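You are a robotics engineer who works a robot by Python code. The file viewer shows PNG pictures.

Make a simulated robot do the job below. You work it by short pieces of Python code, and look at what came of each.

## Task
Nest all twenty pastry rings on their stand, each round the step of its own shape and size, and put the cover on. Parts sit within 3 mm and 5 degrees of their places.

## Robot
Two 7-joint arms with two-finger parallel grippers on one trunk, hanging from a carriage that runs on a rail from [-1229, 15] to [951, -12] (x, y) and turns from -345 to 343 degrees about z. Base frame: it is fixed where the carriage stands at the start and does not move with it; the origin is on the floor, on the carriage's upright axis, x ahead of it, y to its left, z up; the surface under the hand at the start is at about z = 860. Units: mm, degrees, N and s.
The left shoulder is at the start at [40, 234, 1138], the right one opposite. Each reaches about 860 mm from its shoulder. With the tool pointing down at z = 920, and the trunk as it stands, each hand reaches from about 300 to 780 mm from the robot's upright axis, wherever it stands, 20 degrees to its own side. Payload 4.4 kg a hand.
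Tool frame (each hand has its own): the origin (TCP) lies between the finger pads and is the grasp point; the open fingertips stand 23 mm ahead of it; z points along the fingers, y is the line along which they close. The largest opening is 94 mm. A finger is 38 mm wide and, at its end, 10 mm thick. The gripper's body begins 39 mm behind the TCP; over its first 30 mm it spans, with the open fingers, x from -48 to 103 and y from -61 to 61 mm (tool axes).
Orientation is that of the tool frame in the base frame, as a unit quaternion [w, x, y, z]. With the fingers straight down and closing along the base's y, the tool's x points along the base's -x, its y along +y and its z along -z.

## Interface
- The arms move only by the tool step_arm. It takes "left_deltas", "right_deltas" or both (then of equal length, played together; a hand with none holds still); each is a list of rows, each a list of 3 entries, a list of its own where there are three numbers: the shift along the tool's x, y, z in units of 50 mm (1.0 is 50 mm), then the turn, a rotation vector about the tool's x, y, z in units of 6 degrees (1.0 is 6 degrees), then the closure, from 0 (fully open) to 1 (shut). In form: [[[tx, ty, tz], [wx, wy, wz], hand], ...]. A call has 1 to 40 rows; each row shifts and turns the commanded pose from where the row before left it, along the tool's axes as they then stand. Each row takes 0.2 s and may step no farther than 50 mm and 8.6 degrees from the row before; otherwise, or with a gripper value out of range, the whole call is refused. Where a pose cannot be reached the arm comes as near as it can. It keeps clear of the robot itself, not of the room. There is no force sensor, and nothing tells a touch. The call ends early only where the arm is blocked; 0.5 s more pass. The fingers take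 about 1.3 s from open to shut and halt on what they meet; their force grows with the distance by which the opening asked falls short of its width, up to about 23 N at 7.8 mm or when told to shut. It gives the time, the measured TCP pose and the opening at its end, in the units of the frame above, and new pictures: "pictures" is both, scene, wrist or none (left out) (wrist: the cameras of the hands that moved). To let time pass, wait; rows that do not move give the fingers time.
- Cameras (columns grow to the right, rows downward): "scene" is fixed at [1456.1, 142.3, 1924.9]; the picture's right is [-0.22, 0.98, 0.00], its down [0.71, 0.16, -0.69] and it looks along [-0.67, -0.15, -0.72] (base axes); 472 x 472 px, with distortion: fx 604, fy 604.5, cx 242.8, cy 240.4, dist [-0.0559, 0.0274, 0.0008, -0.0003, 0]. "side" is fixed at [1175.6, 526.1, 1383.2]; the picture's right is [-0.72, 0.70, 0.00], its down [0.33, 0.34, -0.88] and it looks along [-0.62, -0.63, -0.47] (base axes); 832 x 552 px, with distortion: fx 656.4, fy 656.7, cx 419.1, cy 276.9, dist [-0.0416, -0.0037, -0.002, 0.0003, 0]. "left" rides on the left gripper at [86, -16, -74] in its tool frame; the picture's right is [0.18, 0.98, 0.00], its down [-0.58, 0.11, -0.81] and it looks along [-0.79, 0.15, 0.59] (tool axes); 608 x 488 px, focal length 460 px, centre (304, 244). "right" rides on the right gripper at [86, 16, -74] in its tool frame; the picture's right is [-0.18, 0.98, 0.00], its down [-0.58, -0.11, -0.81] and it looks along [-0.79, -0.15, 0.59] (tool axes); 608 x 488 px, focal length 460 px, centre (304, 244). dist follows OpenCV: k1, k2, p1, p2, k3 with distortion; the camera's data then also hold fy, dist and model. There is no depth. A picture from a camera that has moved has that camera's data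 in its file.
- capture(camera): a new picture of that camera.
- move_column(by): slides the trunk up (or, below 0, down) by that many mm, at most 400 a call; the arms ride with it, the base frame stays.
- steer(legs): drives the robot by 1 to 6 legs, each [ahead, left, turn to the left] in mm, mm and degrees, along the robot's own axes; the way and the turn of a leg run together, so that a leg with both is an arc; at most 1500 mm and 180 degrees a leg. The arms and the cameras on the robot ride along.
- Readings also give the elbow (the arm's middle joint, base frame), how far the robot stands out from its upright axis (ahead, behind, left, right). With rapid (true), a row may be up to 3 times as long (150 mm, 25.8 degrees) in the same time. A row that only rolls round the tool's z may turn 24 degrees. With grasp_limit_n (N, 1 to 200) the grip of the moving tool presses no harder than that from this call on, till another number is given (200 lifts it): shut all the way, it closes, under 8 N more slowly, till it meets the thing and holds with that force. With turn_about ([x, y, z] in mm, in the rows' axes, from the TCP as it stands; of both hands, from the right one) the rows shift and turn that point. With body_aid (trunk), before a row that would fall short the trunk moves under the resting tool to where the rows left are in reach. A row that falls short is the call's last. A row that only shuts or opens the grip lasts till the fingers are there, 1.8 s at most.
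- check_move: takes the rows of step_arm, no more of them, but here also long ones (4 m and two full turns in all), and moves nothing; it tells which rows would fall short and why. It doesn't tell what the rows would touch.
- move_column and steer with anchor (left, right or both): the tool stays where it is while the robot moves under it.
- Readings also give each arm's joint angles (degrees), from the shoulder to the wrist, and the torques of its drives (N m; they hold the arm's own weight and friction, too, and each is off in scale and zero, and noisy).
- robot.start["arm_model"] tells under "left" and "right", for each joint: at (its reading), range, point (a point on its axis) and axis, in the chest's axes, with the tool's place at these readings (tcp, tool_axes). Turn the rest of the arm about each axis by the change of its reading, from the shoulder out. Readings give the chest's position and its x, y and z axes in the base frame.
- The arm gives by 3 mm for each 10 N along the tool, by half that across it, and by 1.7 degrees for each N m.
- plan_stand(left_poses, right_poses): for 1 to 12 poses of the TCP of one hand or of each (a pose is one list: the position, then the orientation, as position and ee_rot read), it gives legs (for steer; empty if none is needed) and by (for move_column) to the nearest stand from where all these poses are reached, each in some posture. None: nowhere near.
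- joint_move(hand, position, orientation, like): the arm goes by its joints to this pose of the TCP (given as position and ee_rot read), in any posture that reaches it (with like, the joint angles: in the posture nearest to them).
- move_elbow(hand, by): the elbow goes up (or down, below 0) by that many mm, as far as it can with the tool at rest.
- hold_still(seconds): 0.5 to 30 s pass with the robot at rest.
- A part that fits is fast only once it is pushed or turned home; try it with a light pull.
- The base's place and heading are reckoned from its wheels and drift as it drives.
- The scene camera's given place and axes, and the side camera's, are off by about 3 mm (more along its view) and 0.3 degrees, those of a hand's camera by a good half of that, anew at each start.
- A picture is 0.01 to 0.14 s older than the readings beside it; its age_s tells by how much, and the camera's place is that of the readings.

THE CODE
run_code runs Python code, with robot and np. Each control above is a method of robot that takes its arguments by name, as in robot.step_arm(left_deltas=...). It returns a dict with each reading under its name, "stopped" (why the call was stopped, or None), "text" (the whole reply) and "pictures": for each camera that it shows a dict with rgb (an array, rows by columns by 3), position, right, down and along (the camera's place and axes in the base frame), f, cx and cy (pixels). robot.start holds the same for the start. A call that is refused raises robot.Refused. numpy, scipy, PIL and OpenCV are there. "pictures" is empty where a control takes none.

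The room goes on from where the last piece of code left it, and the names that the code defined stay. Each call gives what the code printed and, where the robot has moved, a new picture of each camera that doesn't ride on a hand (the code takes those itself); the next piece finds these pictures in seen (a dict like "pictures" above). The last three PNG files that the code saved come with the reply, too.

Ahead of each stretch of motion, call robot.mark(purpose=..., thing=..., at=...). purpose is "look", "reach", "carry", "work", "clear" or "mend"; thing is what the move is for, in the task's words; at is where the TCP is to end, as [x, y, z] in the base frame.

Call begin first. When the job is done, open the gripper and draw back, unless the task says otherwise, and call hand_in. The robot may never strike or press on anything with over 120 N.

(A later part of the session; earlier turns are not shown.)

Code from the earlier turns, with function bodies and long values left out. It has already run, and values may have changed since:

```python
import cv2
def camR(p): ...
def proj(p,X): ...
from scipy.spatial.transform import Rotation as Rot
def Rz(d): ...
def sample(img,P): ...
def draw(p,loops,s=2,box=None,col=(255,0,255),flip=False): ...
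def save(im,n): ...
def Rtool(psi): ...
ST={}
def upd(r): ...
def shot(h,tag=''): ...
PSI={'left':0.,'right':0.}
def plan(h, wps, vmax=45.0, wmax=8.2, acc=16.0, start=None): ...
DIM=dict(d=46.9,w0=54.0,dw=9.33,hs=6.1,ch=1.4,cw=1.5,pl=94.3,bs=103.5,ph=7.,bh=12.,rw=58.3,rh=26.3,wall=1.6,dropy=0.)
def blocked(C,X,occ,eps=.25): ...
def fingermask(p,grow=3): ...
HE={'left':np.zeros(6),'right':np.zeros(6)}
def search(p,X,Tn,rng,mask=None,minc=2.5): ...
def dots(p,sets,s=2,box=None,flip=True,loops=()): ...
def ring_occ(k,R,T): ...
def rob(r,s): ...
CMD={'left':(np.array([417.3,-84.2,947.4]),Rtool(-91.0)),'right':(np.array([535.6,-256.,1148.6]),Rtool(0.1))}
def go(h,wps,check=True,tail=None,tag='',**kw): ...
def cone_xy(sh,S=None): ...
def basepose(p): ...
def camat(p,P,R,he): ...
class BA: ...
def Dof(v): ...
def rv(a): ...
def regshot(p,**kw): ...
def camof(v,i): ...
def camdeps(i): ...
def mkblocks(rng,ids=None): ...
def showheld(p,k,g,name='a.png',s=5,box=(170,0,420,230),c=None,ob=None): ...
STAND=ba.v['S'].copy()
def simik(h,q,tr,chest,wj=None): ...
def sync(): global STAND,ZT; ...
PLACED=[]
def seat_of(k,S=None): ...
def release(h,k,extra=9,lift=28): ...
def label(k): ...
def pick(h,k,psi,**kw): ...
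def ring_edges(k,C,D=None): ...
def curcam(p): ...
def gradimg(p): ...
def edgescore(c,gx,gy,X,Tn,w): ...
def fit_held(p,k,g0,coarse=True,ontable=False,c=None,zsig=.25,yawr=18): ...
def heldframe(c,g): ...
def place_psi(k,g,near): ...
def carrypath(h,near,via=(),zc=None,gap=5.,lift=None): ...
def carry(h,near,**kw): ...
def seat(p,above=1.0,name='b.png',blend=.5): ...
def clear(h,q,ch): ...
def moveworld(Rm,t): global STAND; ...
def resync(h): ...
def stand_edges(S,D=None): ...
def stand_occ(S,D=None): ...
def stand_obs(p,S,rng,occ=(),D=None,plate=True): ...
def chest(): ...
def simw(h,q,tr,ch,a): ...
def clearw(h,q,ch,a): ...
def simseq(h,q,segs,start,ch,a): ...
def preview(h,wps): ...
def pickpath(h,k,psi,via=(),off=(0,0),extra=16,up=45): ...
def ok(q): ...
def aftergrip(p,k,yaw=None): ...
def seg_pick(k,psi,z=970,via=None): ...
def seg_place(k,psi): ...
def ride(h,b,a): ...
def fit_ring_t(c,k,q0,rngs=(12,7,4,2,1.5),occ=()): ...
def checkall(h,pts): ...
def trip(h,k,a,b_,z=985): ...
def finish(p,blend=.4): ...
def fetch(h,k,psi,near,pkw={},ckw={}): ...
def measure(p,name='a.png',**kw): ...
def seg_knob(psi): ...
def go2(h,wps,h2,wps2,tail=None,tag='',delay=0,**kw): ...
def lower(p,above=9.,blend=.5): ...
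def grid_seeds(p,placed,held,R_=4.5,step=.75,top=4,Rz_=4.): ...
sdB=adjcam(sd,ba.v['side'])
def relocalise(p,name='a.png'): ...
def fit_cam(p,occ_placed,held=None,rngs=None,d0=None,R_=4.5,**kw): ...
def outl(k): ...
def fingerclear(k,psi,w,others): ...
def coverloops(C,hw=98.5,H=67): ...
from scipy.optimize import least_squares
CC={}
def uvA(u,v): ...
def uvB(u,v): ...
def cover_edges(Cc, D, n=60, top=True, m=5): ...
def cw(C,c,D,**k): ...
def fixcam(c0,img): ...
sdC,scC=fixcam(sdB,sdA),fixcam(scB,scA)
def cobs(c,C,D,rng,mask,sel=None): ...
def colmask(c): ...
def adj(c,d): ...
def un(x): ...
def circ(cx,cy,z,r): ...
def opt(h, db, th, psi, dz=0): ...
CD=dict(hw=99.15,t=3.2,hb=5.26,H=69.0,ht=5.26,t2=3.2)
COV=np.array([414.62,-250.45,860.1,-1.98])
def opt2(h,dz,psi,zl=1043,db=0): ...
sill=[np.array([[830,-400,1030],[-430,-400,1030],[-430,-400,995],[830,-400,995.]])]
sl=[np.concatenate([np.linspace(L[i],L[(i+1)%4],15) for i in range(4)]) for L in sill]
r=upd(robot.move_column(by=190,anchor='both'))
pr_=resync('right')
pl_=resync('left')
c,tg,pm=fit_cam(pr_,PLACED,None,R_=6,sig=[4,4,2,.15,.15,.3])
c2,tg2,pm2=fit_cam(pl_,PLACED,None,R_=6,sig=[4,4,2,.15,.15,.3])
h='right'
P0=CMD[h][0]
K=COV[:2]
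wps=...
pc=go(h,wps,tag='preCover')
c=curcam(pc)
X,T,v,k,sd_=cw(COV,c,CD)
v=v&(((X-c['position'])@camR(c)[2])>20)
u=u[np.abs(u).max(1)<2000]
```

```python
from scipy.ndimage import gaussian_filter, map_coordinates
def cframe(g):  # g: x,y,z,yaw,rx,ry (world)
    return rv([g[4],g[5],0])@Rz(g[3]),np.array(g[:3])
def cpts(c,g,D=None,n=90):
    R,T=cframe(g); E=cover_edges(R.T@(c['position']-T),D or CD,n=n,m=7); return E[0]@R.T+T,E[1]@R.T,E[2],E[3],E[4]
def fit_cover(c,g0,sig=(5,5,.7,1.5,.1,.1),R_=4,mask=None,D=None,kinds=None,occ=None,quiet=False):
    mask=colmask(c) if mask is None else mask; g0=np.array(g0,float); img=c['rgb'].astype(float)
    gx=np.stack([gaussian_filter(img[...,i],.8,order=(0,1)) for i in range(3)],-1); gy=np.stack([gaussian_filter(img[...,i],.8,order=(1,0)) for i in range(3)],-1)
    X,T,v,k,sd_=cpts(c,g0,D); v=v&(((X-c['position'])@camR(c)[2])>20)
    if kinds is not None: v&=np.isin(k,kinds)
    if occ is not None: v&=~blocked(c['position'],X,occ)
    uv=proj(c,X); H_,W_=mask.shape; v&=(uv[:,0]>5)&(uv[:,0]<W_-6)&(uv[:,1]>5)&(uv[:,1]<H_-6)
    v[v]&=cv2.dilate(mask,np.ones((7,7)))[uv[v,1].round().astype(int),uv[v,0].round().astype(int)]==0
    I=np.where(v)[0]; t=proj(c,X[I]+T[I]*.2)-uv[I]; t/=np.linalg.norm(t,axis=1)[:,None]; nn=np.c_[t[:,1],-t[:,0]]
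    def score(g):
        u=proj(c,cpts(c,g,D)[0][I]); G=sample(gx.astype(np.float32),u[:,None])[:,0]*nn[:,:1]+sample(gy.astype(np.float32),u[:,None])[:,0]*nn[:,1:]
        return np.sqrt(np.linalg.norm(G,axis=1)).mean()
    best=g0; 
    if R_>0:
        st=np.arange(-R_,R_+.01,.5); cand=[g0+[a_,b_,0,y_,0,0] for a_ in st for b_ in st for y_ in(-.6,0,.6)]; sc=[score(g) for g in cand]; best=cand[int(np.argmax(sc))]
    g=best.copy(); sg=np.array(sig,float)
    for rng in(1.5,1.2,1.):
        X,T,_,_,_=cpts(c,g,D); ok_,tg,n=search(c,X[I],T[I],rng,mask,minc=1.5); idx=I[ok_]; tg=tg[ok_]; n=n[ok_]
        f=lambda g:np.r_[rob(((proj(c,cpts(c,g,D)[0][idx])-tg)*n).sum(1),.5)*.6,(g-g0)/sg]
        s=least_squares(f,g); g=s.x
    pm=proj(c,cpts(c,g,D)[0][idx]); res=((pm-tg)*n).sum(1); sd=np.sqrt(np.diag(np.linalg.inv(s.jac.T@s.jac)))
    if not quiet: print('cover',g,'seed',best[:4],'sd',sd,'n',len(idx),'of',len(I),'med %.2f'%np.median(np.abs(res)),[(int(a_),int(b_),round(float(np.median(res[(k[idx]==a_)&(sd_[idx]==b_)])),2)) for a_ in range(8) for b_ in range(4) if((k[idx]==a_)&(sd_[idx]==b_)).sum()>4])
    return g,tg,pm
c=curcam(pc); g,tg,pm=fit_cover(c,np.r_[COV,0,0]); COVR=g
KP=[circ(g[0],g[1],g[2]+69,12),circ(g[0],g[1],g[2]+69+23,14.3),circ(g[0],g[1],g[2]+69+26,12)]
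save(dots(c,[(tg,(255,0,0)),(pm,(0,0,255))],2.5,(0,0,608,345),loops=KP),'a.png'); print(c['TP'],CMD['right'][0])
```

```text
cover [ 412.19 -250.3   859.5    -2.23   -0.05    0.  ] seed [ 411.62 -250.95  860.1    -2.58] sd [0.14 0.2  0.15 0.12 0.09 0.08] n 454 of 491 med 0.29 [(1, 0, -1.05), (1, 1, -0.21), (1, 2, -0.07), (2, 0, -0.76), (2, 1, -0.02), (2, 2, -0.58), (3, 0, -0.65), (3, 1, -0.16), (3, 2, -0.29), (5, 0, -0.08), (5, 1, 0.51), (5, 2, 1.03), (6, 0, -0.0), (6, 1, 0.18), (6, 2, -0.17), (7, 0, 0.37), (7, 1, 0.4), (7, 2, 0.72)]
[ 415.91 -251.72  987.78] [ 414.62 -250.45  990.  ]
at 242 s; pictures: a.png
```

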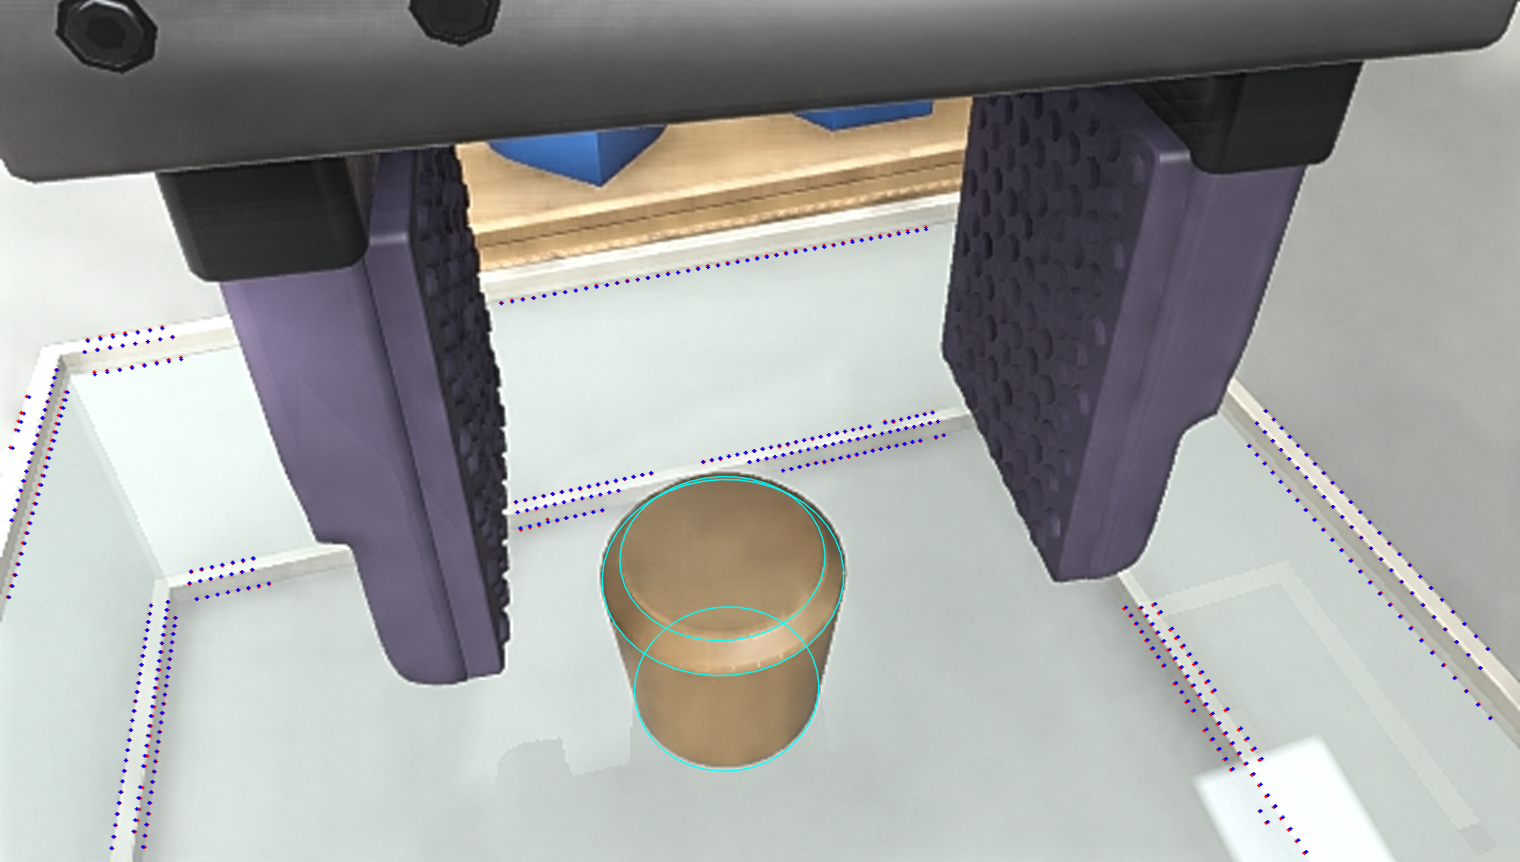

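```python
h='right'; d=np.r_[g[:2],g[2]+69+4+23]-c['TP']; tgt=CMD[h][0]+d+[0,-.5,0]; print(d,tgt)
wps=[dict(p=[tgt[0],tgt[1],CMD[h][0][2]-9],v=14,r=5,w=48),dict(p=tgt,v=14,w=44)]
robot.mark(purpose='reach',thing='cover',at=[float(x_) for x_ in tgt])
pg=go(h,wps,tail=0,grasp_limit_n=200,tag='gripCover')
c=curcam(pg); g,tg,pm=fit_cover(c,COVR,R_=3)
def intool(c,g):
    R,T=cframe(g); return c['TR'].T@R, c['TR'].T@(T-c['TP'])
GT=intool(c,g); print('cover in tool',GT[1],Rot.from_matrix(GT[0]).as_euler('xyz',degrees=True),'TP',c['TP'])
def knobloops(g):
    R,T=cframe(g); return [circ(0,0,z,r)@R.T+T for z,r in((69,12),(92,14.3),(95,12))]
save(dots(c,[(tg,(255,0,0)),(pm,(0,0,255))],2.5,(0,0,608,345),loops=knobloops(g)),'a.png'); print(ST['right_joint torques'])
```

```text
[ -3.72   1.42 -32.29] [ 410.9  -249.53  957.71]
right 5 rows -> cmd [ 410.9  -249.53  957.71   82.  ] read [ 1.7  -0.67 -0.91] cam [1.87 0.14 0.48] dpsi 0.31 tilt [-0.15  0.25] w 28.3 
    elb [359.3, -452.1, 1369.5] q [  52   40 -120   91   45  -44   -2] chest 1572.7 t 244.7
cover [ 412.47 -250.53  859.74   -2.58   -0.05    0.07] seed [ 412.69 -249.8   859.5    -2.23] sd [0.17 0.32 0.14 0.14 0.09 0.1 ] n 394 of 417 med 0.39 [(1, 0, -0.88), (1, 1, -0.21), (1, 2, -0.07), (2, 0, -0.48), (2, 1, 0.04), (2, 2, -0.25), (3, 0, -0.45), (3, 1, -0.02), (3, 2, -0.19), (5, 0, 0.2), (6, 0, 0.22), (7, 0, 0.53), (7, 1, 0.92)]
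cover in tool [ 1.15 -0.26 97.75] [179.7    0.13 -95.11] TP [ 412.68 -249.79  957.5 ]
[10.27, 6.79, 3.2, 3.53, 0.17, -0.14, -0.06]
at 245 s; pictures: scene, side, a.png
```

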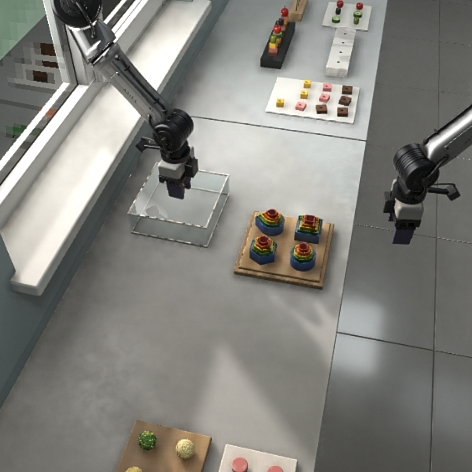

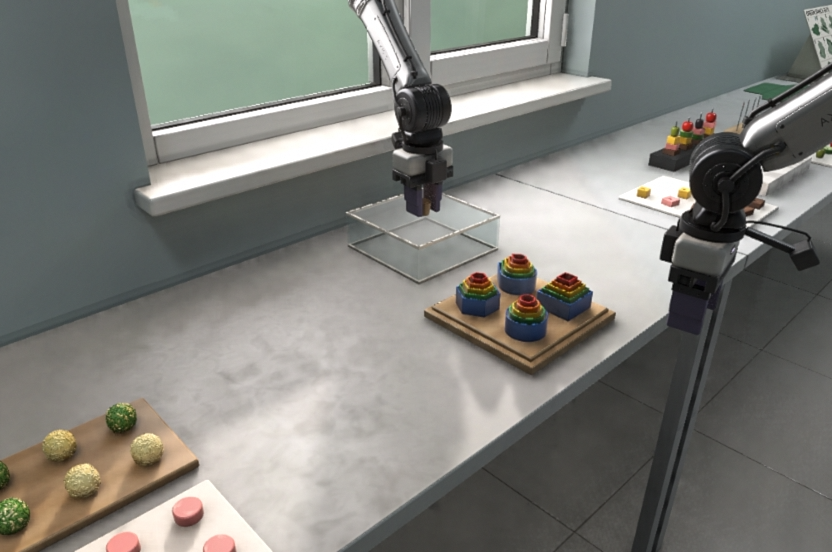

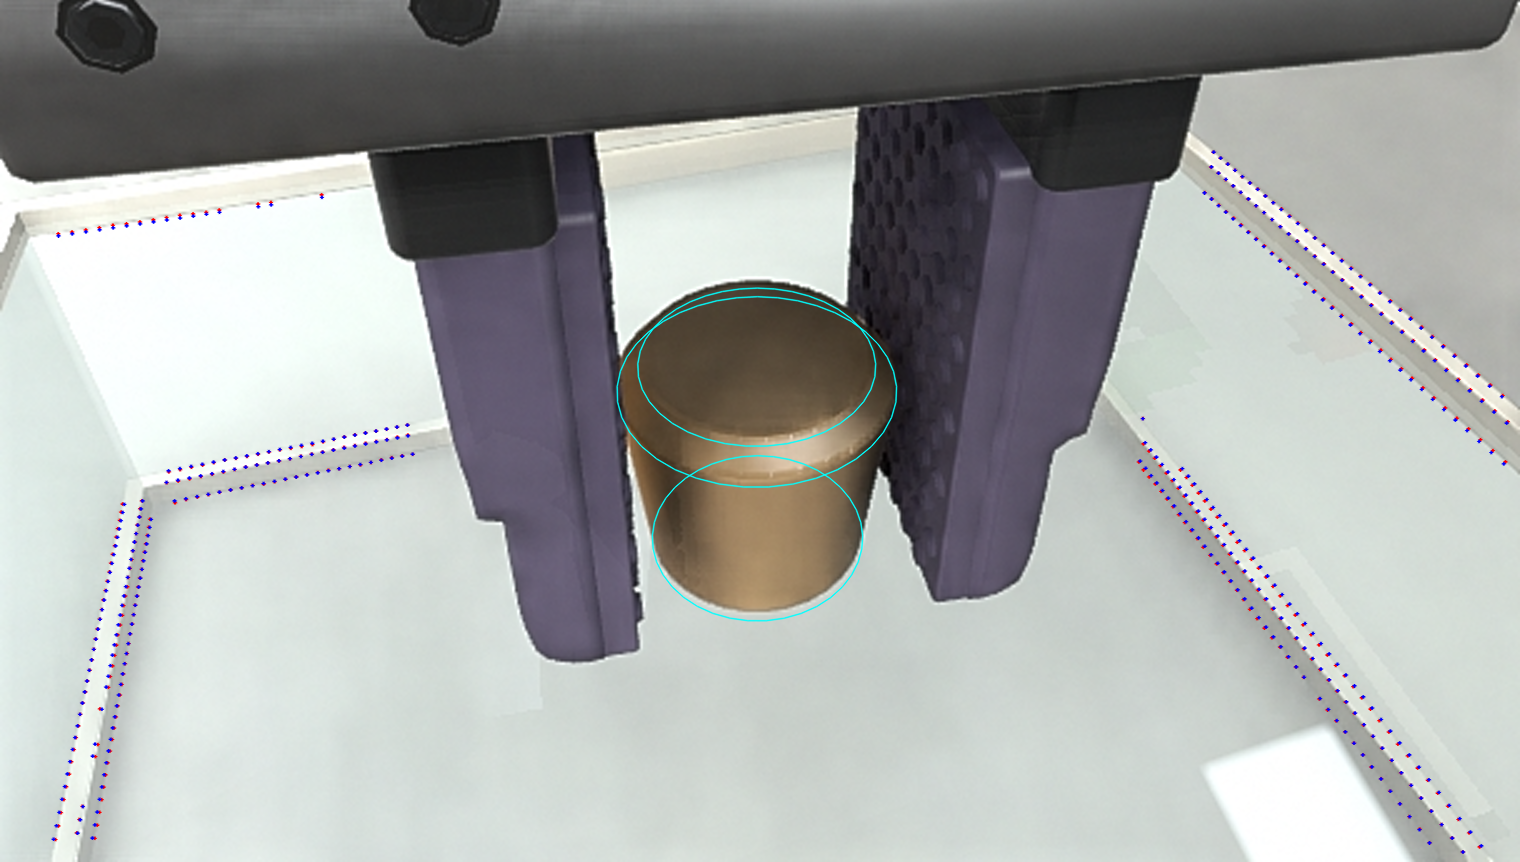

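```python
def cover_edges(Cc,D,n=60,top=True,m=5):
    out=[]; s=np.linspace(-1,1,n)*(99.15-m); hw2=D.get('hw2',D['hw'])
    for si in range(4):
        R=Rz(90*si); c=R.T@Cc
        L=[(D['hw'],0,c[0]>D['hw']+3,0),(D['hw'],D['hb'],True,1),(D['hw']-D['t'],D['hb'],True,2),(D['hw']-D['t'],0,c[0]<D['hw']-D['t']-3,3)]
        if top: L+=[(hw2,D['H']-D['ht'],c[0]>hw2+3,4),(hw2,D['H'],True,5),(hw2-D['t2'],D['H'],True,6),(hw2-D['t2'],D['H']-D['ht'],c[0]<hw2-6,7)]
        for r,z,v,k in L: out.append((np.c_[np.full(n,r),s,np.full(n,z)]@R.T,np.tile(R@[0,1.,0],(n,1)),np.full(n,v),np.full(n,k),np.full(n,si)))
    return [np.concatenate([o[i] for o in out]) for i in range(5)]
keys=['hw','t','hb','H','ht','t2','hw2']; D0=dict(CD,hw2=CD['hw'])
views=[(curcam(pc),COVR.copy(),False),(curcam(pg),g.copy(),False)]+[(CC[i],np.r_[COV,0,0],True) for i in(3,4,46,49,68)]
MKs=[colmask(v_[0]) for v_ in views]
x=np.r_[[D0[k] for k in keys],np.concatenate([v_[1] for v_ in views])]; x0=x.copy()
for rng in(2,1.5,1.2,1.2):
    D=dict(zip(keys,x[:7])); G=x[7:].reshape(-1,6); OB=[]
    for (c,_,strong),gg,mk in zip(views,G,MKs):
        X,T,v,k,sd_=cpts(c,gg,D); v=v&(((X-c['position'])@camR(c)[2])>20)
        if strong:
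            out_=np.array([(Rz(90*s_).T@(cframe(gg)[0].T@(c['position']-gg[:3])))[0]>100 for s_ in range(4)])[sd_]
            v&=np.where(out_,np.isin(k,(0,1,4,5)),np.isin(k,(2,3,6,7)))
        I=np.where(v)[0]; ok_,tg,n=search(c,X[I],T[I],rng,cv2.dilate(mk,np.ones((5,5))),minc=1.5); OB.append((I[ok_],tg[ok_],n[ok_]))
    def f(x):
        D=dict(zip(keys,x[:7])); G=x[7:].reshape(-1,6); r=[(x[:7]-x0[:7])/1.]
        for (c,g0,_),gg,ob in zip(views,G,OB): r+=[rob(((proj(c,cpts(c,gg,D)[0][ob[0]])-ob[1])*ob[2]).sum(1),.5)*.6,(gg-np.r_[g0[:2],860.1,-2,0,0])/[3,3,.7,.4,.1,.1]]
        return np.concatenate(r)
    s=least_squares(f,x); x=s.x
D=dict(zip(keys,x[:7])); G=x[7:].reshape(-1,6); print({k:round(float(v),2) for k,v in D.items()},np.sqrt(np.diag(np.linalg.inv(s.jac.T@s.jac)))[:7]); print(G)
for (c,_,_),gg,ob in zip(views[:2],G,OB):
    X,T,v,k,sd_=cpts(c,gg,D); res=((proj(c,X[ob[0]])-ob[1])*ob[2]).sum(1); kk,ss=k[ob[0]],sd_[ob[0]]
    print([(a_,b_,round(float(np.median(res[(kk==a_)&(ss==b_)])),2)) for a_ in range(8) for b_ in range(4) if((kk==a_)&(ss==b_)).sum()>4])
CD2=D; c=views[1][0]; GT=intool(c,G[1]); print('cover in tool',GT[1],Rot.from_matrix(GT[0]).as_euler('xyz',degrees=True))
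save(dots(c,[(OB[1][1],(255,0,0)),(proj(c,cpts(c,G[1],D)[0][OB[1][0]]),(0,0,255))],2.5,(0,0,608,345),loops=knobloops(G[1])),'a.png')
```

```text
{'hw': 98.85, 't': 3.16, 'hb': 5.23, 'H': 69.15, 'ht': 5.14, 't2': 3.23, 'hw2': 99.24} [0.2  0.1  0.08 0.16 0.1  0.14 0.27]
[[ 412.17 -250.05  859.34   -2.13    0.      0.03]
 [ 412.64 -249.68  859.61   -2.2     0.      0.03]
 [ 414.61 -250.03  860.81   -2.02    0.06   -0.  ]
 [ 413.87 -250.65  860.24   -1.94    0.01    0.01]
 [ 414.7  -249.17  860.72   -1.96   -0.02   -0.03]
 [ 415.46 -250.3   859.91   -1.98   -0.02   -0.01]
 [ 414.74 -250.12  860.1    -1.97    0.      0.  ]]
[(1, 0, -0.2), (1, 1, -0.01), (1, 2, 0.31), (2, 0, 0.08), (2, 1, 0.11), (2, 2, -0.25), (3, 0, 0.13), (3, 1, -0.08), (3, 2, 0.02), (5, 0, -0.17), (5, 1, 0.18), (5, 2, 0.43), (6, 0, -0.04), (6, 1, -0.15), (6, 2, -0.78), (7, 0, 0.13), (7, 1, -0.01), (7, 2, -0.03)]
[(1, 0, -0.34), (1, 1, -0.1), (1, 2, 0.27), (2, 0, 0.04), (2, 1, 0.04), (2, 2, -0.55), (3, 0, 0.07), (3, 1, -0.08), (3, 2, -0.08), (5, 0, -0.0), (6, 0, 0.02), (7, 0, 0.08), (7, 1, 0.18), (7, 2, 0.11)]
cover in tool [ 0.28 -0.32 97.89] [179.75   0.16 -95.5 ]
at 245 s; pictures: a.png
```

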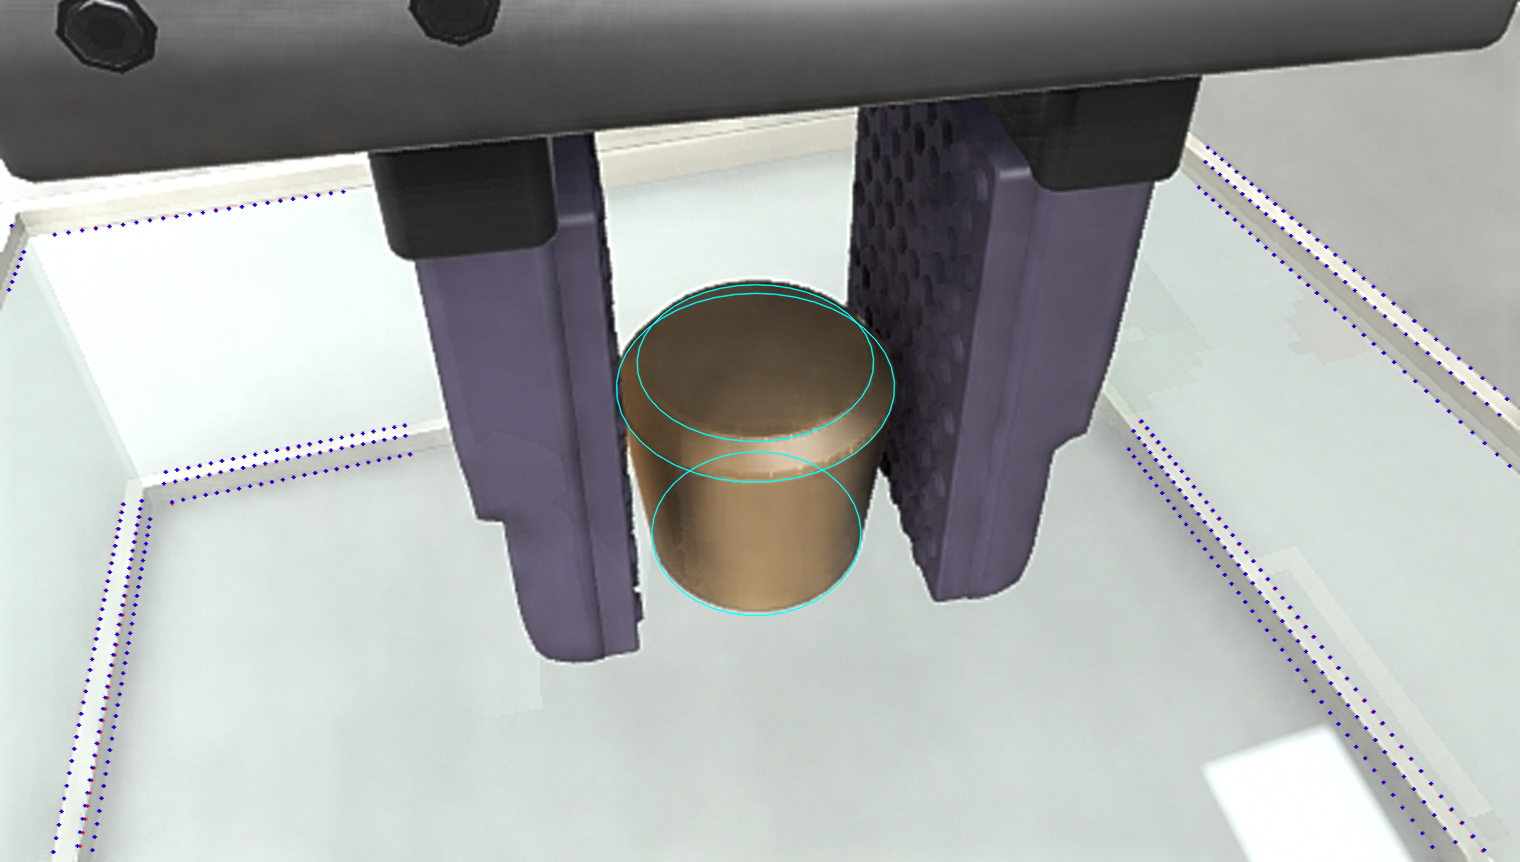

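```python
CD=CD2; GG=G[1].copy(); h='right'; P0=CMD[h][0]; psi=PSI[h]+(STAND[3]-(-2.05))
off=c['TP']-P0; hov=np.r_[STAND[:2],941.]-Rtool(psi)@GT[1]-[off[0],off[1],0]; print(off,hov,psi)
wps=[dict(p=[P0[0],P0[1],P0[2]+34],v=16,r=22),dict(p=[P0[0]+8,P0[1]+42,1051],v=30,r=30),dict(p=[hov[0],hov[1],1051],psi=psi,v=34,r=9),dict(p=hov,v=10)]
tr=plan(h,wps,start=(CMD[h][0],PSI[h]),acc=9.); print(np.c_[tr[:,:4],tr[:,1]+99,tr[:,2]-98].round(1))
preview(h,wps); robot.mark(purpose='carry',thing='cover',at=[float(hov[0]),float(hov[1]),972.7])
ph=go(h,wps,tag='hovCover',acc=9.)
print(ST['right_joint torques'])
def held_g(c,GT):
    R=c['TR']@GT[0]; T=c['TP']+c['TR']@GT[1]; yaw=np.degrees(np.arctan2(R[1,0],R[0,0])); t=Rot.from_matrix(R@Rz(yaw).T).as_rotvec(degrees=True); return np.r_[T,yaw,t[:2]]
c=curcam(ph); g0=held_g(c,GT); X,T,v,k,sd_=cpts(c,g0); v=v&(((X-c['position'])@camR(c)[2])>20); u=proj(c,X[v]); u=u[np.abs(u).max(1)<2000]
save(dots(c,[(u[::2],(255,0,0))],2.5,(0,0,608,345),loops=knobloops(g0)),'a.png'); print(g0)
```

```text
[ 1.79 -0.26 -0.22] [ 479.43   29.31 1038.89] 83.35184431413354
[[ 410.9 -249.5  965.1   82.  -150.5  867.1]
 [ 411.1 -248.6  981.3   82.  -149.6  883.3]
 [ 412.4 -241.7 1001.7   82.  -142.7  903.7]
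 [ 414.8 -228.8 1020.9   82.  -129.8  922.9]
 [ 418.9 -209.3 1042.1   82.  -110.3  944.1]
 [ 425.4 -182.1 1050.9   82.1  -83.1  952.9]
 [ 433.4 -150.8 1051.    82.3  -51.8  953. ]
 [ 441.7 -118.1 1051.    82.5  -19.1  953. ]
 [ 450.1  -85.5 1051.    82.7   13.5  953. ]
 [ 458.4  -52.8 1051.    82.9   46.2  953. ]
 [ 466.6  -20.9 1051.    83.1   78.1  953. ]
 [ 472.9    3.9 1051.    83.2  102.9  953. ]
 [ 477.1   20.1 1051.    83.3  119.1  953. ]
 [ 479.3   29.  1045.3   83.3  128.   947.3]
 [ 479.4   29.3 1038.9   83.4  128.3  940.9]]
  preview  n=14 margin j3:27 clear glass 51 elbow [ 437. -254. 1359.] sw -3 ikerr 0.0
right 15 rows -> cmd [ 479.43   29.31 1038.89   83.35] read [-0.33 -3.11  0.91] cam [-1.53 -2.94  1.94] dpsi -0.11 tilt [0.07 0.2 ] w 28.3 
    elb [436.9, -255.4, 1363.1] q [  57    8 -110   81   58  -64    4] chest 1573.0 t 248.7
[13.7, -1.46, 7.33, 4.99, 0.14, 0.01, 0.04]
[478.86  26.28 942.42  -1.2   -0.07  -0.2 ]
at 249 s; pictures: scene, side, a.png
```

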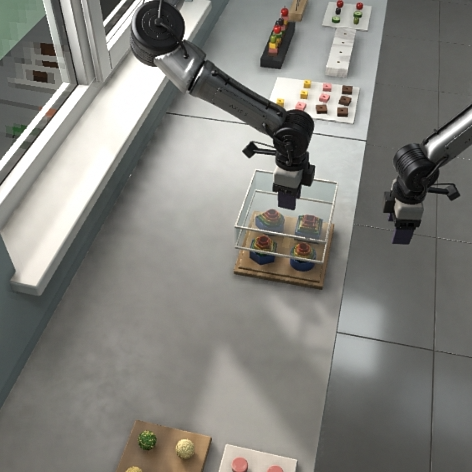

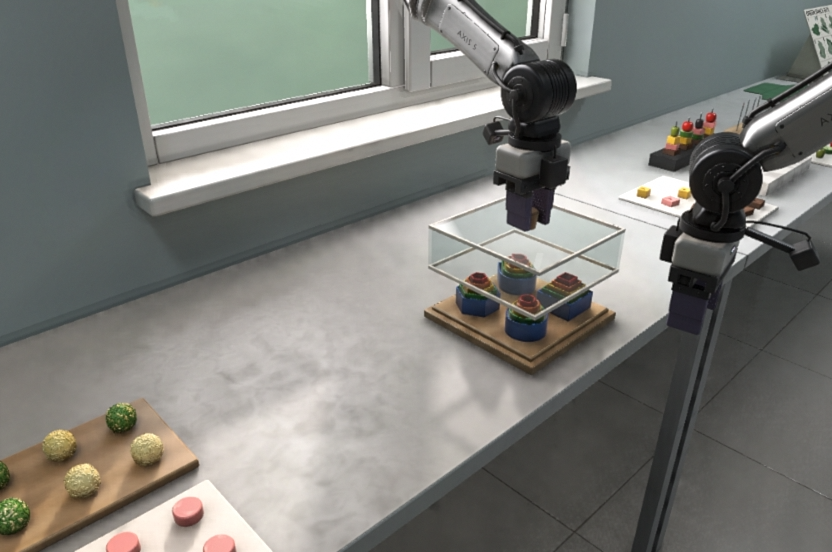

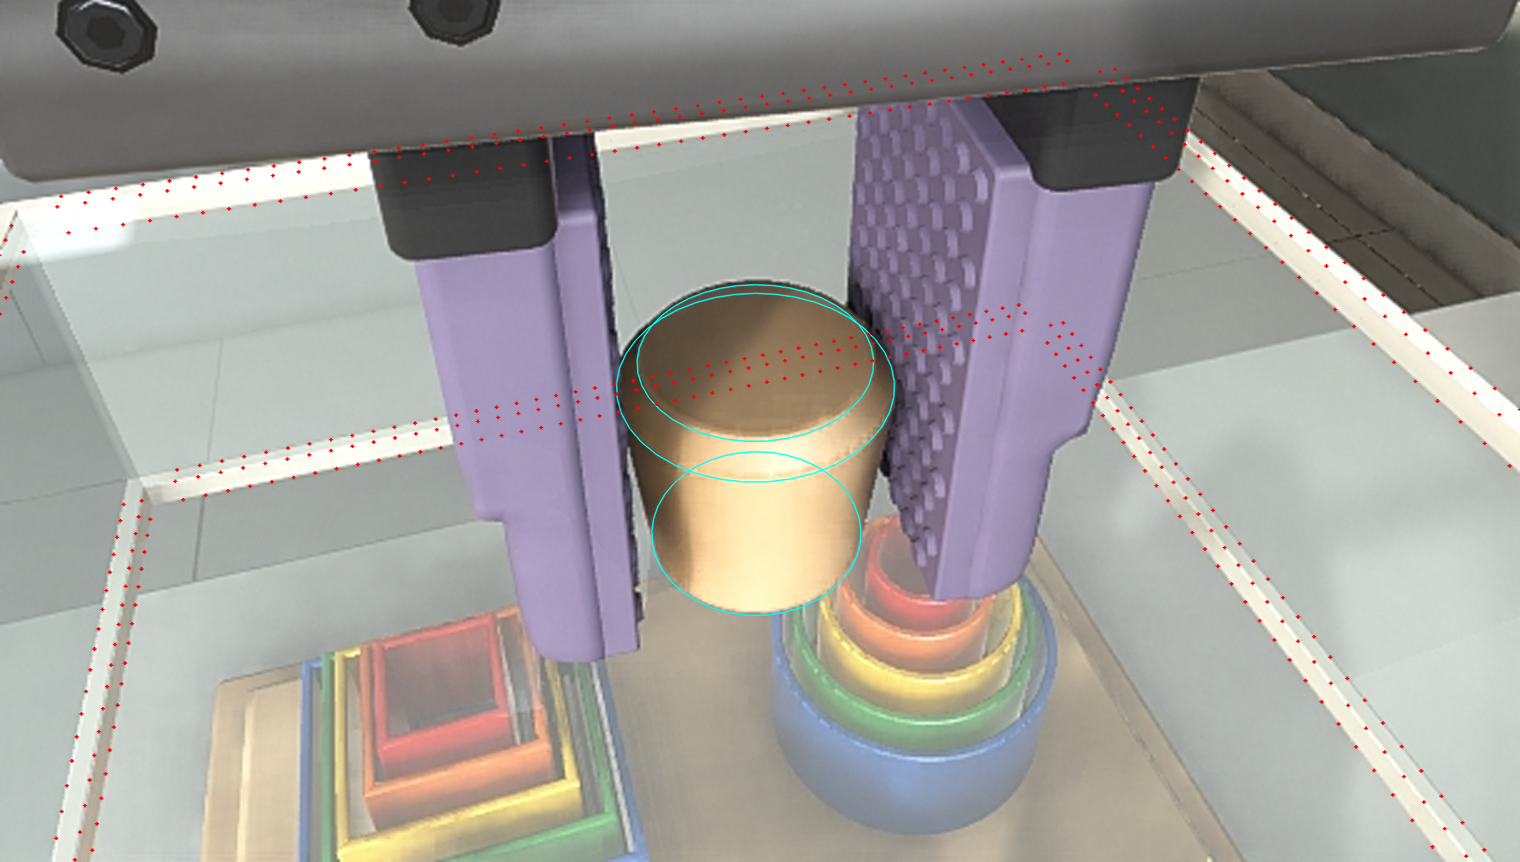

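```python
def knobmask(c,g):
    m=np.zeros(c['rgb'].shape[:2],np.uint8); u=np.concatenate([proj(c,L) for L in knobloops(g)]); cv2.fillConvexPoly(m,cv2.convexHull(u.round().astype(np.int32)),1); return cv2.dilate(m,np.ones((7,7)))
def mcover(p,name='a.png',sig=[3,3,1.5,.12,.12,.4]):
    c,tg,pm=fit_cam(p,PLACED,None,R_=5,sig=sig); g0=held_g(c,GT)
    mk=(fingermask(p)>0).astype(np.uint8)|knobmask(c,g0)
    occ=[ring_occ(k,*seat_of(k)) for k in PLACED]; occ=[(o[0],o[1],o[2],o[3]+2,o[4],o[5]+1,0) for o in occ]+stand_occ(STAND)
    g,t2,p2=fit_cover(c,g0,sig=(1,1,1,1,.5,.5),R_=0,mask=mk,occ=occ)
    gt=intool(c,g); print('  in tool',gt[1],Rot.from_matrix(gt[0]).as_euler('xyz',degrees=True))
    d=np.r_[STAND[:2],STAND[2]-DIM['ph']]-g[:3]; print('  SEAT-FOOT',d,'dyaw %.2f'%(STAND[3]-g[3]),'tilt',g[4:],'| rigid model',np.r_[STAND[:2],STAND[2]-DIM['ph'],STAND[3]]-g0[:4],'true-cmd',c['TP']-CMD['right'][0])
    save(dots(c,[(tg,(255,0,0)),(pm,(0,0,255)),(t2,(0,255,0)),(p2,(0,120,255))],2.5,(0,0,608,345),loops=knobloops(g)),name)
    p['fit']=c; p['g']=g; p['d']=d; p['dy']=STAND[3]-g[3]; return g
gh=mcover(ph)
sdH=np.mean([robot.capture(camera='side')['pictures']['side']['rgb'].astype(float) for i in range(4)],0).astype(np.uint8)
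def cl3(g):
    R,T=cframe(g); return [L@R.T+T for L in coverloops(np.array([0,0,0,0.]),99,69.15)]
pl3=[L for L in coverloops(np.r_[STAND[:2],STAND[2]-DIM['ph']-DIM['bh'],STAND[3]],DIM['bs'],DIM['bh'])]
save(draw(fixcam(sdB,sdH),cl3(gh)+pl3,6,(410,185,640,385)),'b.png')
```

```text
cam fit d [ 1.42  0.51 -0.26 -0.01 -0.01  0.11] sd [0.49 0.61 0.34] n 96 med 0.19 inl 0.91 | alts [(78, 2.78, [-0.5, 0.7, -1.3]), (87, 2.77, [0.0, 0.0, 0.0]), (87, 2.62, [-0.0, 0.1, 0.0]), (70, 2.62, [-0.9, -1.4, 1.6])]
cover [480.62  27.   942.37  -0.95  -0.15  -0.  ] seed [480.29  26.77 942.16  -1.1 ] sd [0.27 0.43 0.17 0.15 0.2  0.24] n 393 of 418 med 0.26 [(1, 0, -0.65), (1, 1, -0.62), (1, 2, 0.2), (2, 0, 0.39), (2, 1, 0.34), (2, 2, -0.29), (3, 0, -0.01), (3, 1, -0.08), (3, 2, -0.06), (5, 0, -0.06), (6, 0, -0.96), (7, 0, 0.11), (7, 1, 0.23)]
  in tool [ 0.02 -0.62 97.68] [179.68  -0.04 -95.65]
  SEAT-FOOT [  0.89   1.73 -67.57] dyaw 0.25 tilt [-0.15 -0.  ] | rigid model [  1.21   1.95 -67.36   0.4 ] true-cmd [ 0.49 -2.51  1.16]
at 249 s; pictures: a.png, b.png
```

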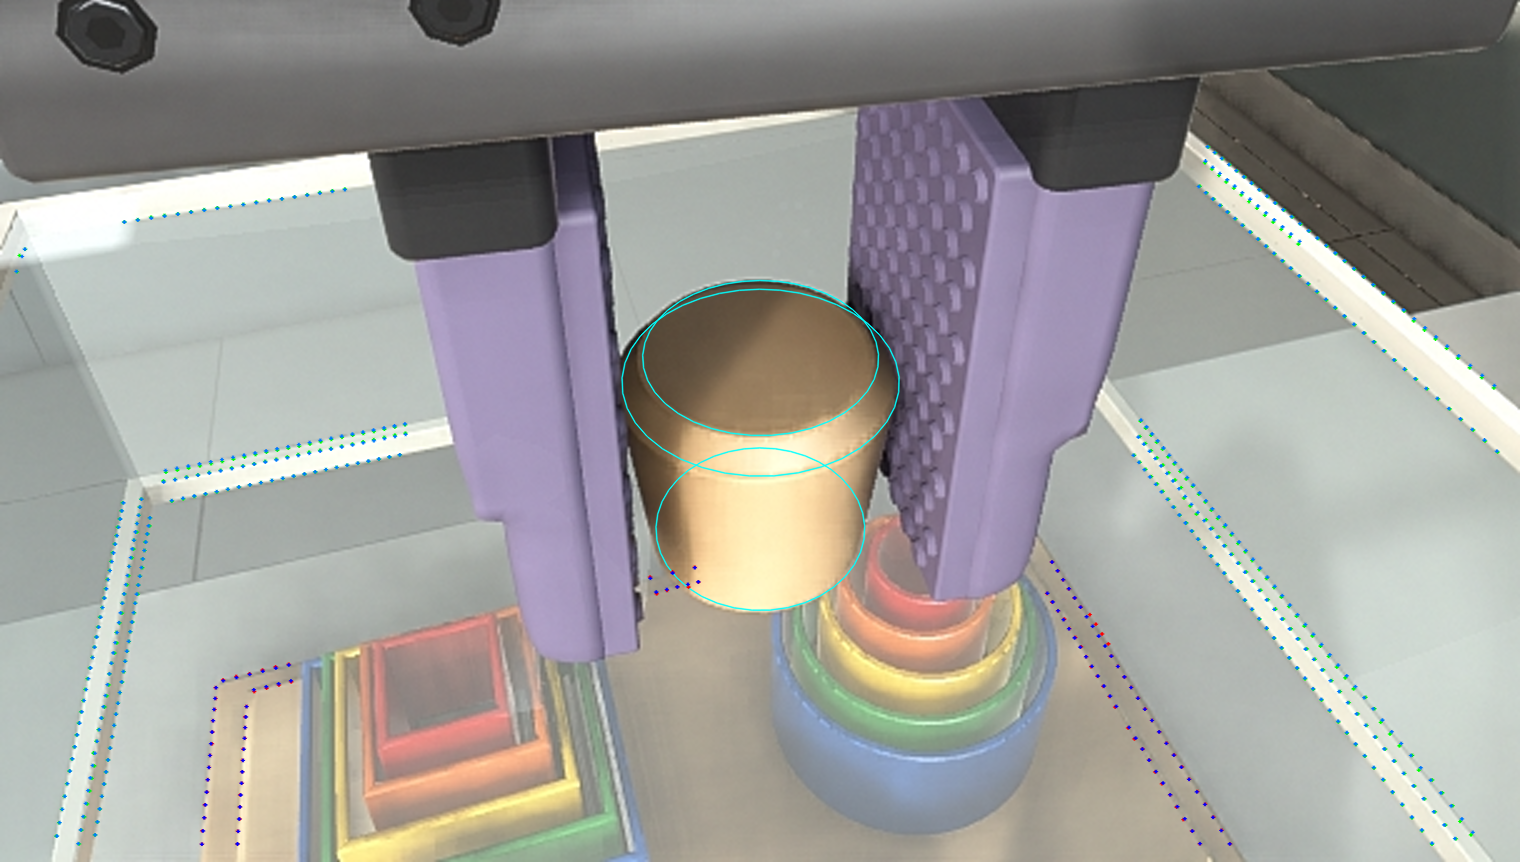

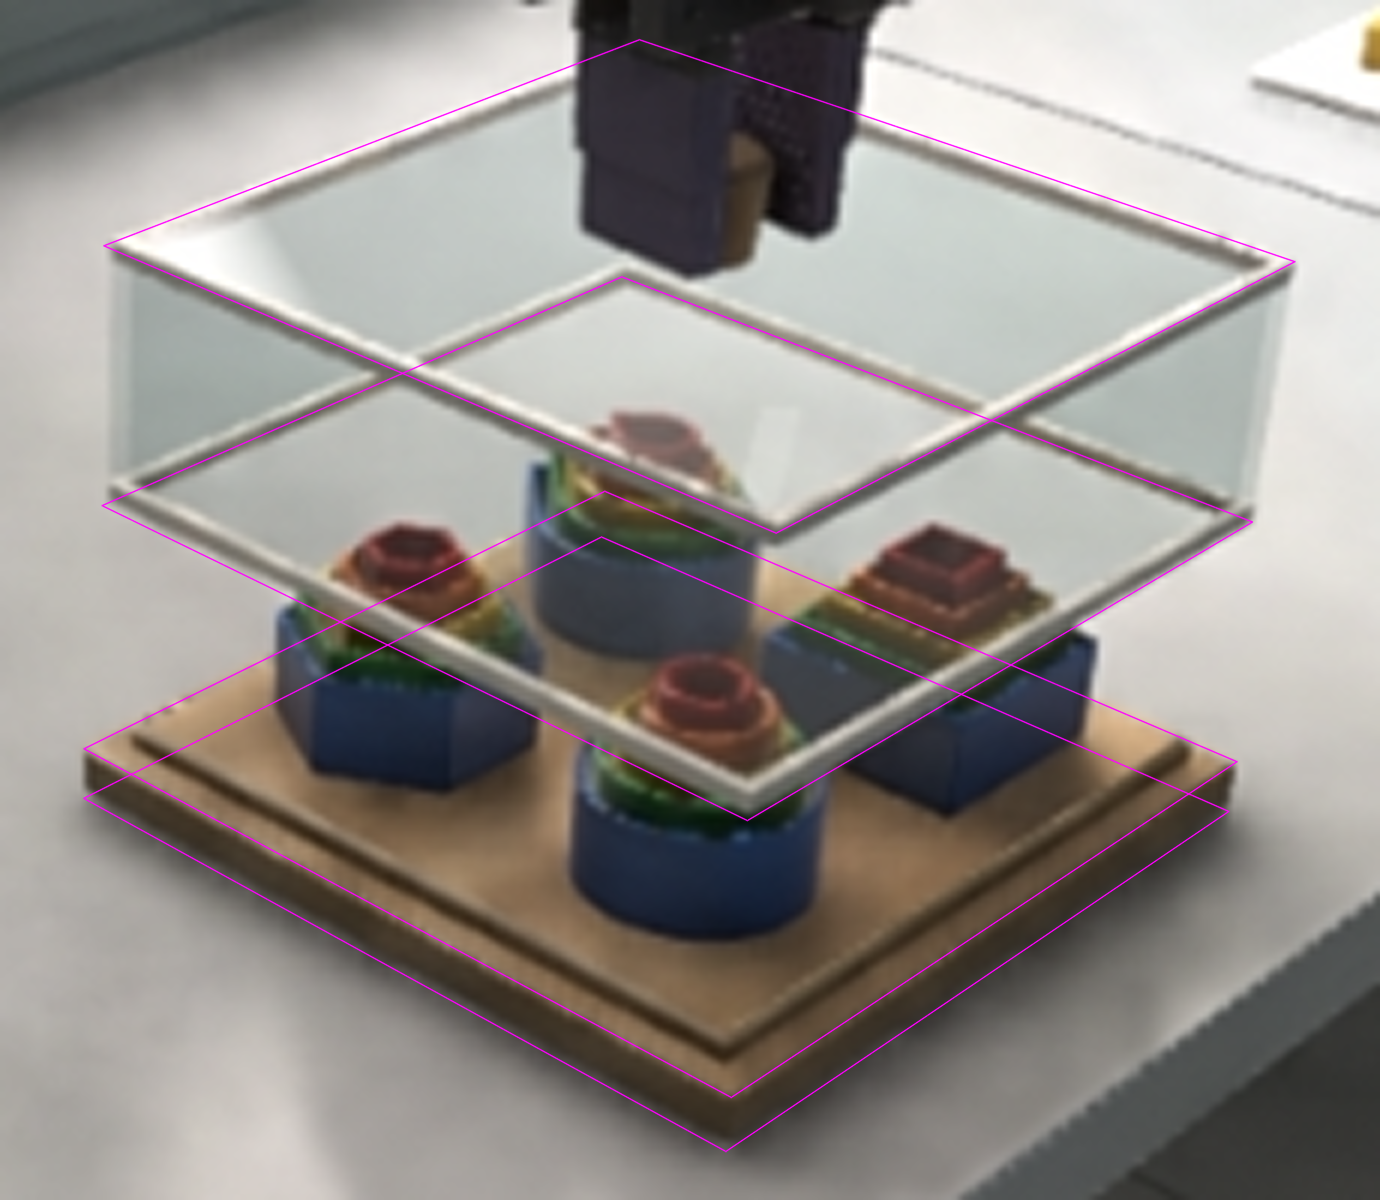

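```python
h='right'; P0=CMD[h][0]; tgt=P0+[0.8,1.0,ph['d'][2]+12.5]; psi=PSI[h]+.3
pw=go(h,[dict(p=[tgt[0],tgt[1],P0[2]-6],psi=psi,v=10,r=3),dict(p=tgt,v=15)],tag='lowCover',acc=9.)
gw=mcover(pw)
def leftview(g,name='b.png'):
    pl=shot('left','coverview'); cl=camat(pl,c2['TP'],c2['TR'],HE['left']); X,T,v,k,sd_=cpts(cl,g); u=proj(cl,X[v&(k<4)]); 
    Xs,_,_,_,ks=stand_edges(STAND); us=proj(cl,Xs[ks>=2]); box=(60,120,420,320)
    save(np.vstack([dots(cl,[],4,box),dots(cl,[(u[::2],(255,0,0)),(us[::3],(0,0,255))],4,box)]),name); return cl
cl=leftview(gw)
```

```text
right 5 rows -> cmd [480.23  30.31 983.81  83.65] read [ 1.87 -0.71 -1.91] cam [ 1.16 -1.33 -0.64] dpsi 0.11 tilt [0.03 0.18] w 28.3 
    elb [415.6, -227.3, 1333.7] q [  52    4 -112   68   58  -57   -2] chest 1573.5 t 250.2
cam fit d [-2.17 -0.08 -3.61 -0.01  0.05 -0.07] sd [0.37 0.52 0.23] n 97 med 0.39 inl 0.88 | alts [(84, 3.45, [0.0, 0.0, 0.0]), (75, 3.44, [0.1, 3.3, 0.0]), (81, 3.43, [0.1, 1.5, -0.1]), (21, 3.43, [0.0, -1.0, -0.0])]
cover [479.87  29.57 880.96  -0.76   0.16   0.06] seed [479.74  29.23 881.04  -0.77] sd [0.25 0.55 0.16 0.14 0.19 0.23] n 353 of 357 med 0.19 [(1, 0, -0.29), (1, 1, 0.01), (1, 2, 0.18), (2, 0, 0.03), (2, 2, -0.09), (3, 0, 0.34), (3, 2, -0.07), (5, 0, 0.1), (6, 0, -0.7), (7, 0, 0.77), (7, 1, 0.03)]
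  in tool [-0.07 -0.41 97.97] [179.96   0.01 -95.51]
  SEAT-FOOT [ 1.63 -0.85 -6.16] dyaw 0.06 tilt [0.16 0.06] | rigid model [ 1.76 -0.51 -6.24  0.08] true-cmd [-0.66 -1.1  -4.88]
at 250 s; pictures: scene, side, a.png, b.png
```

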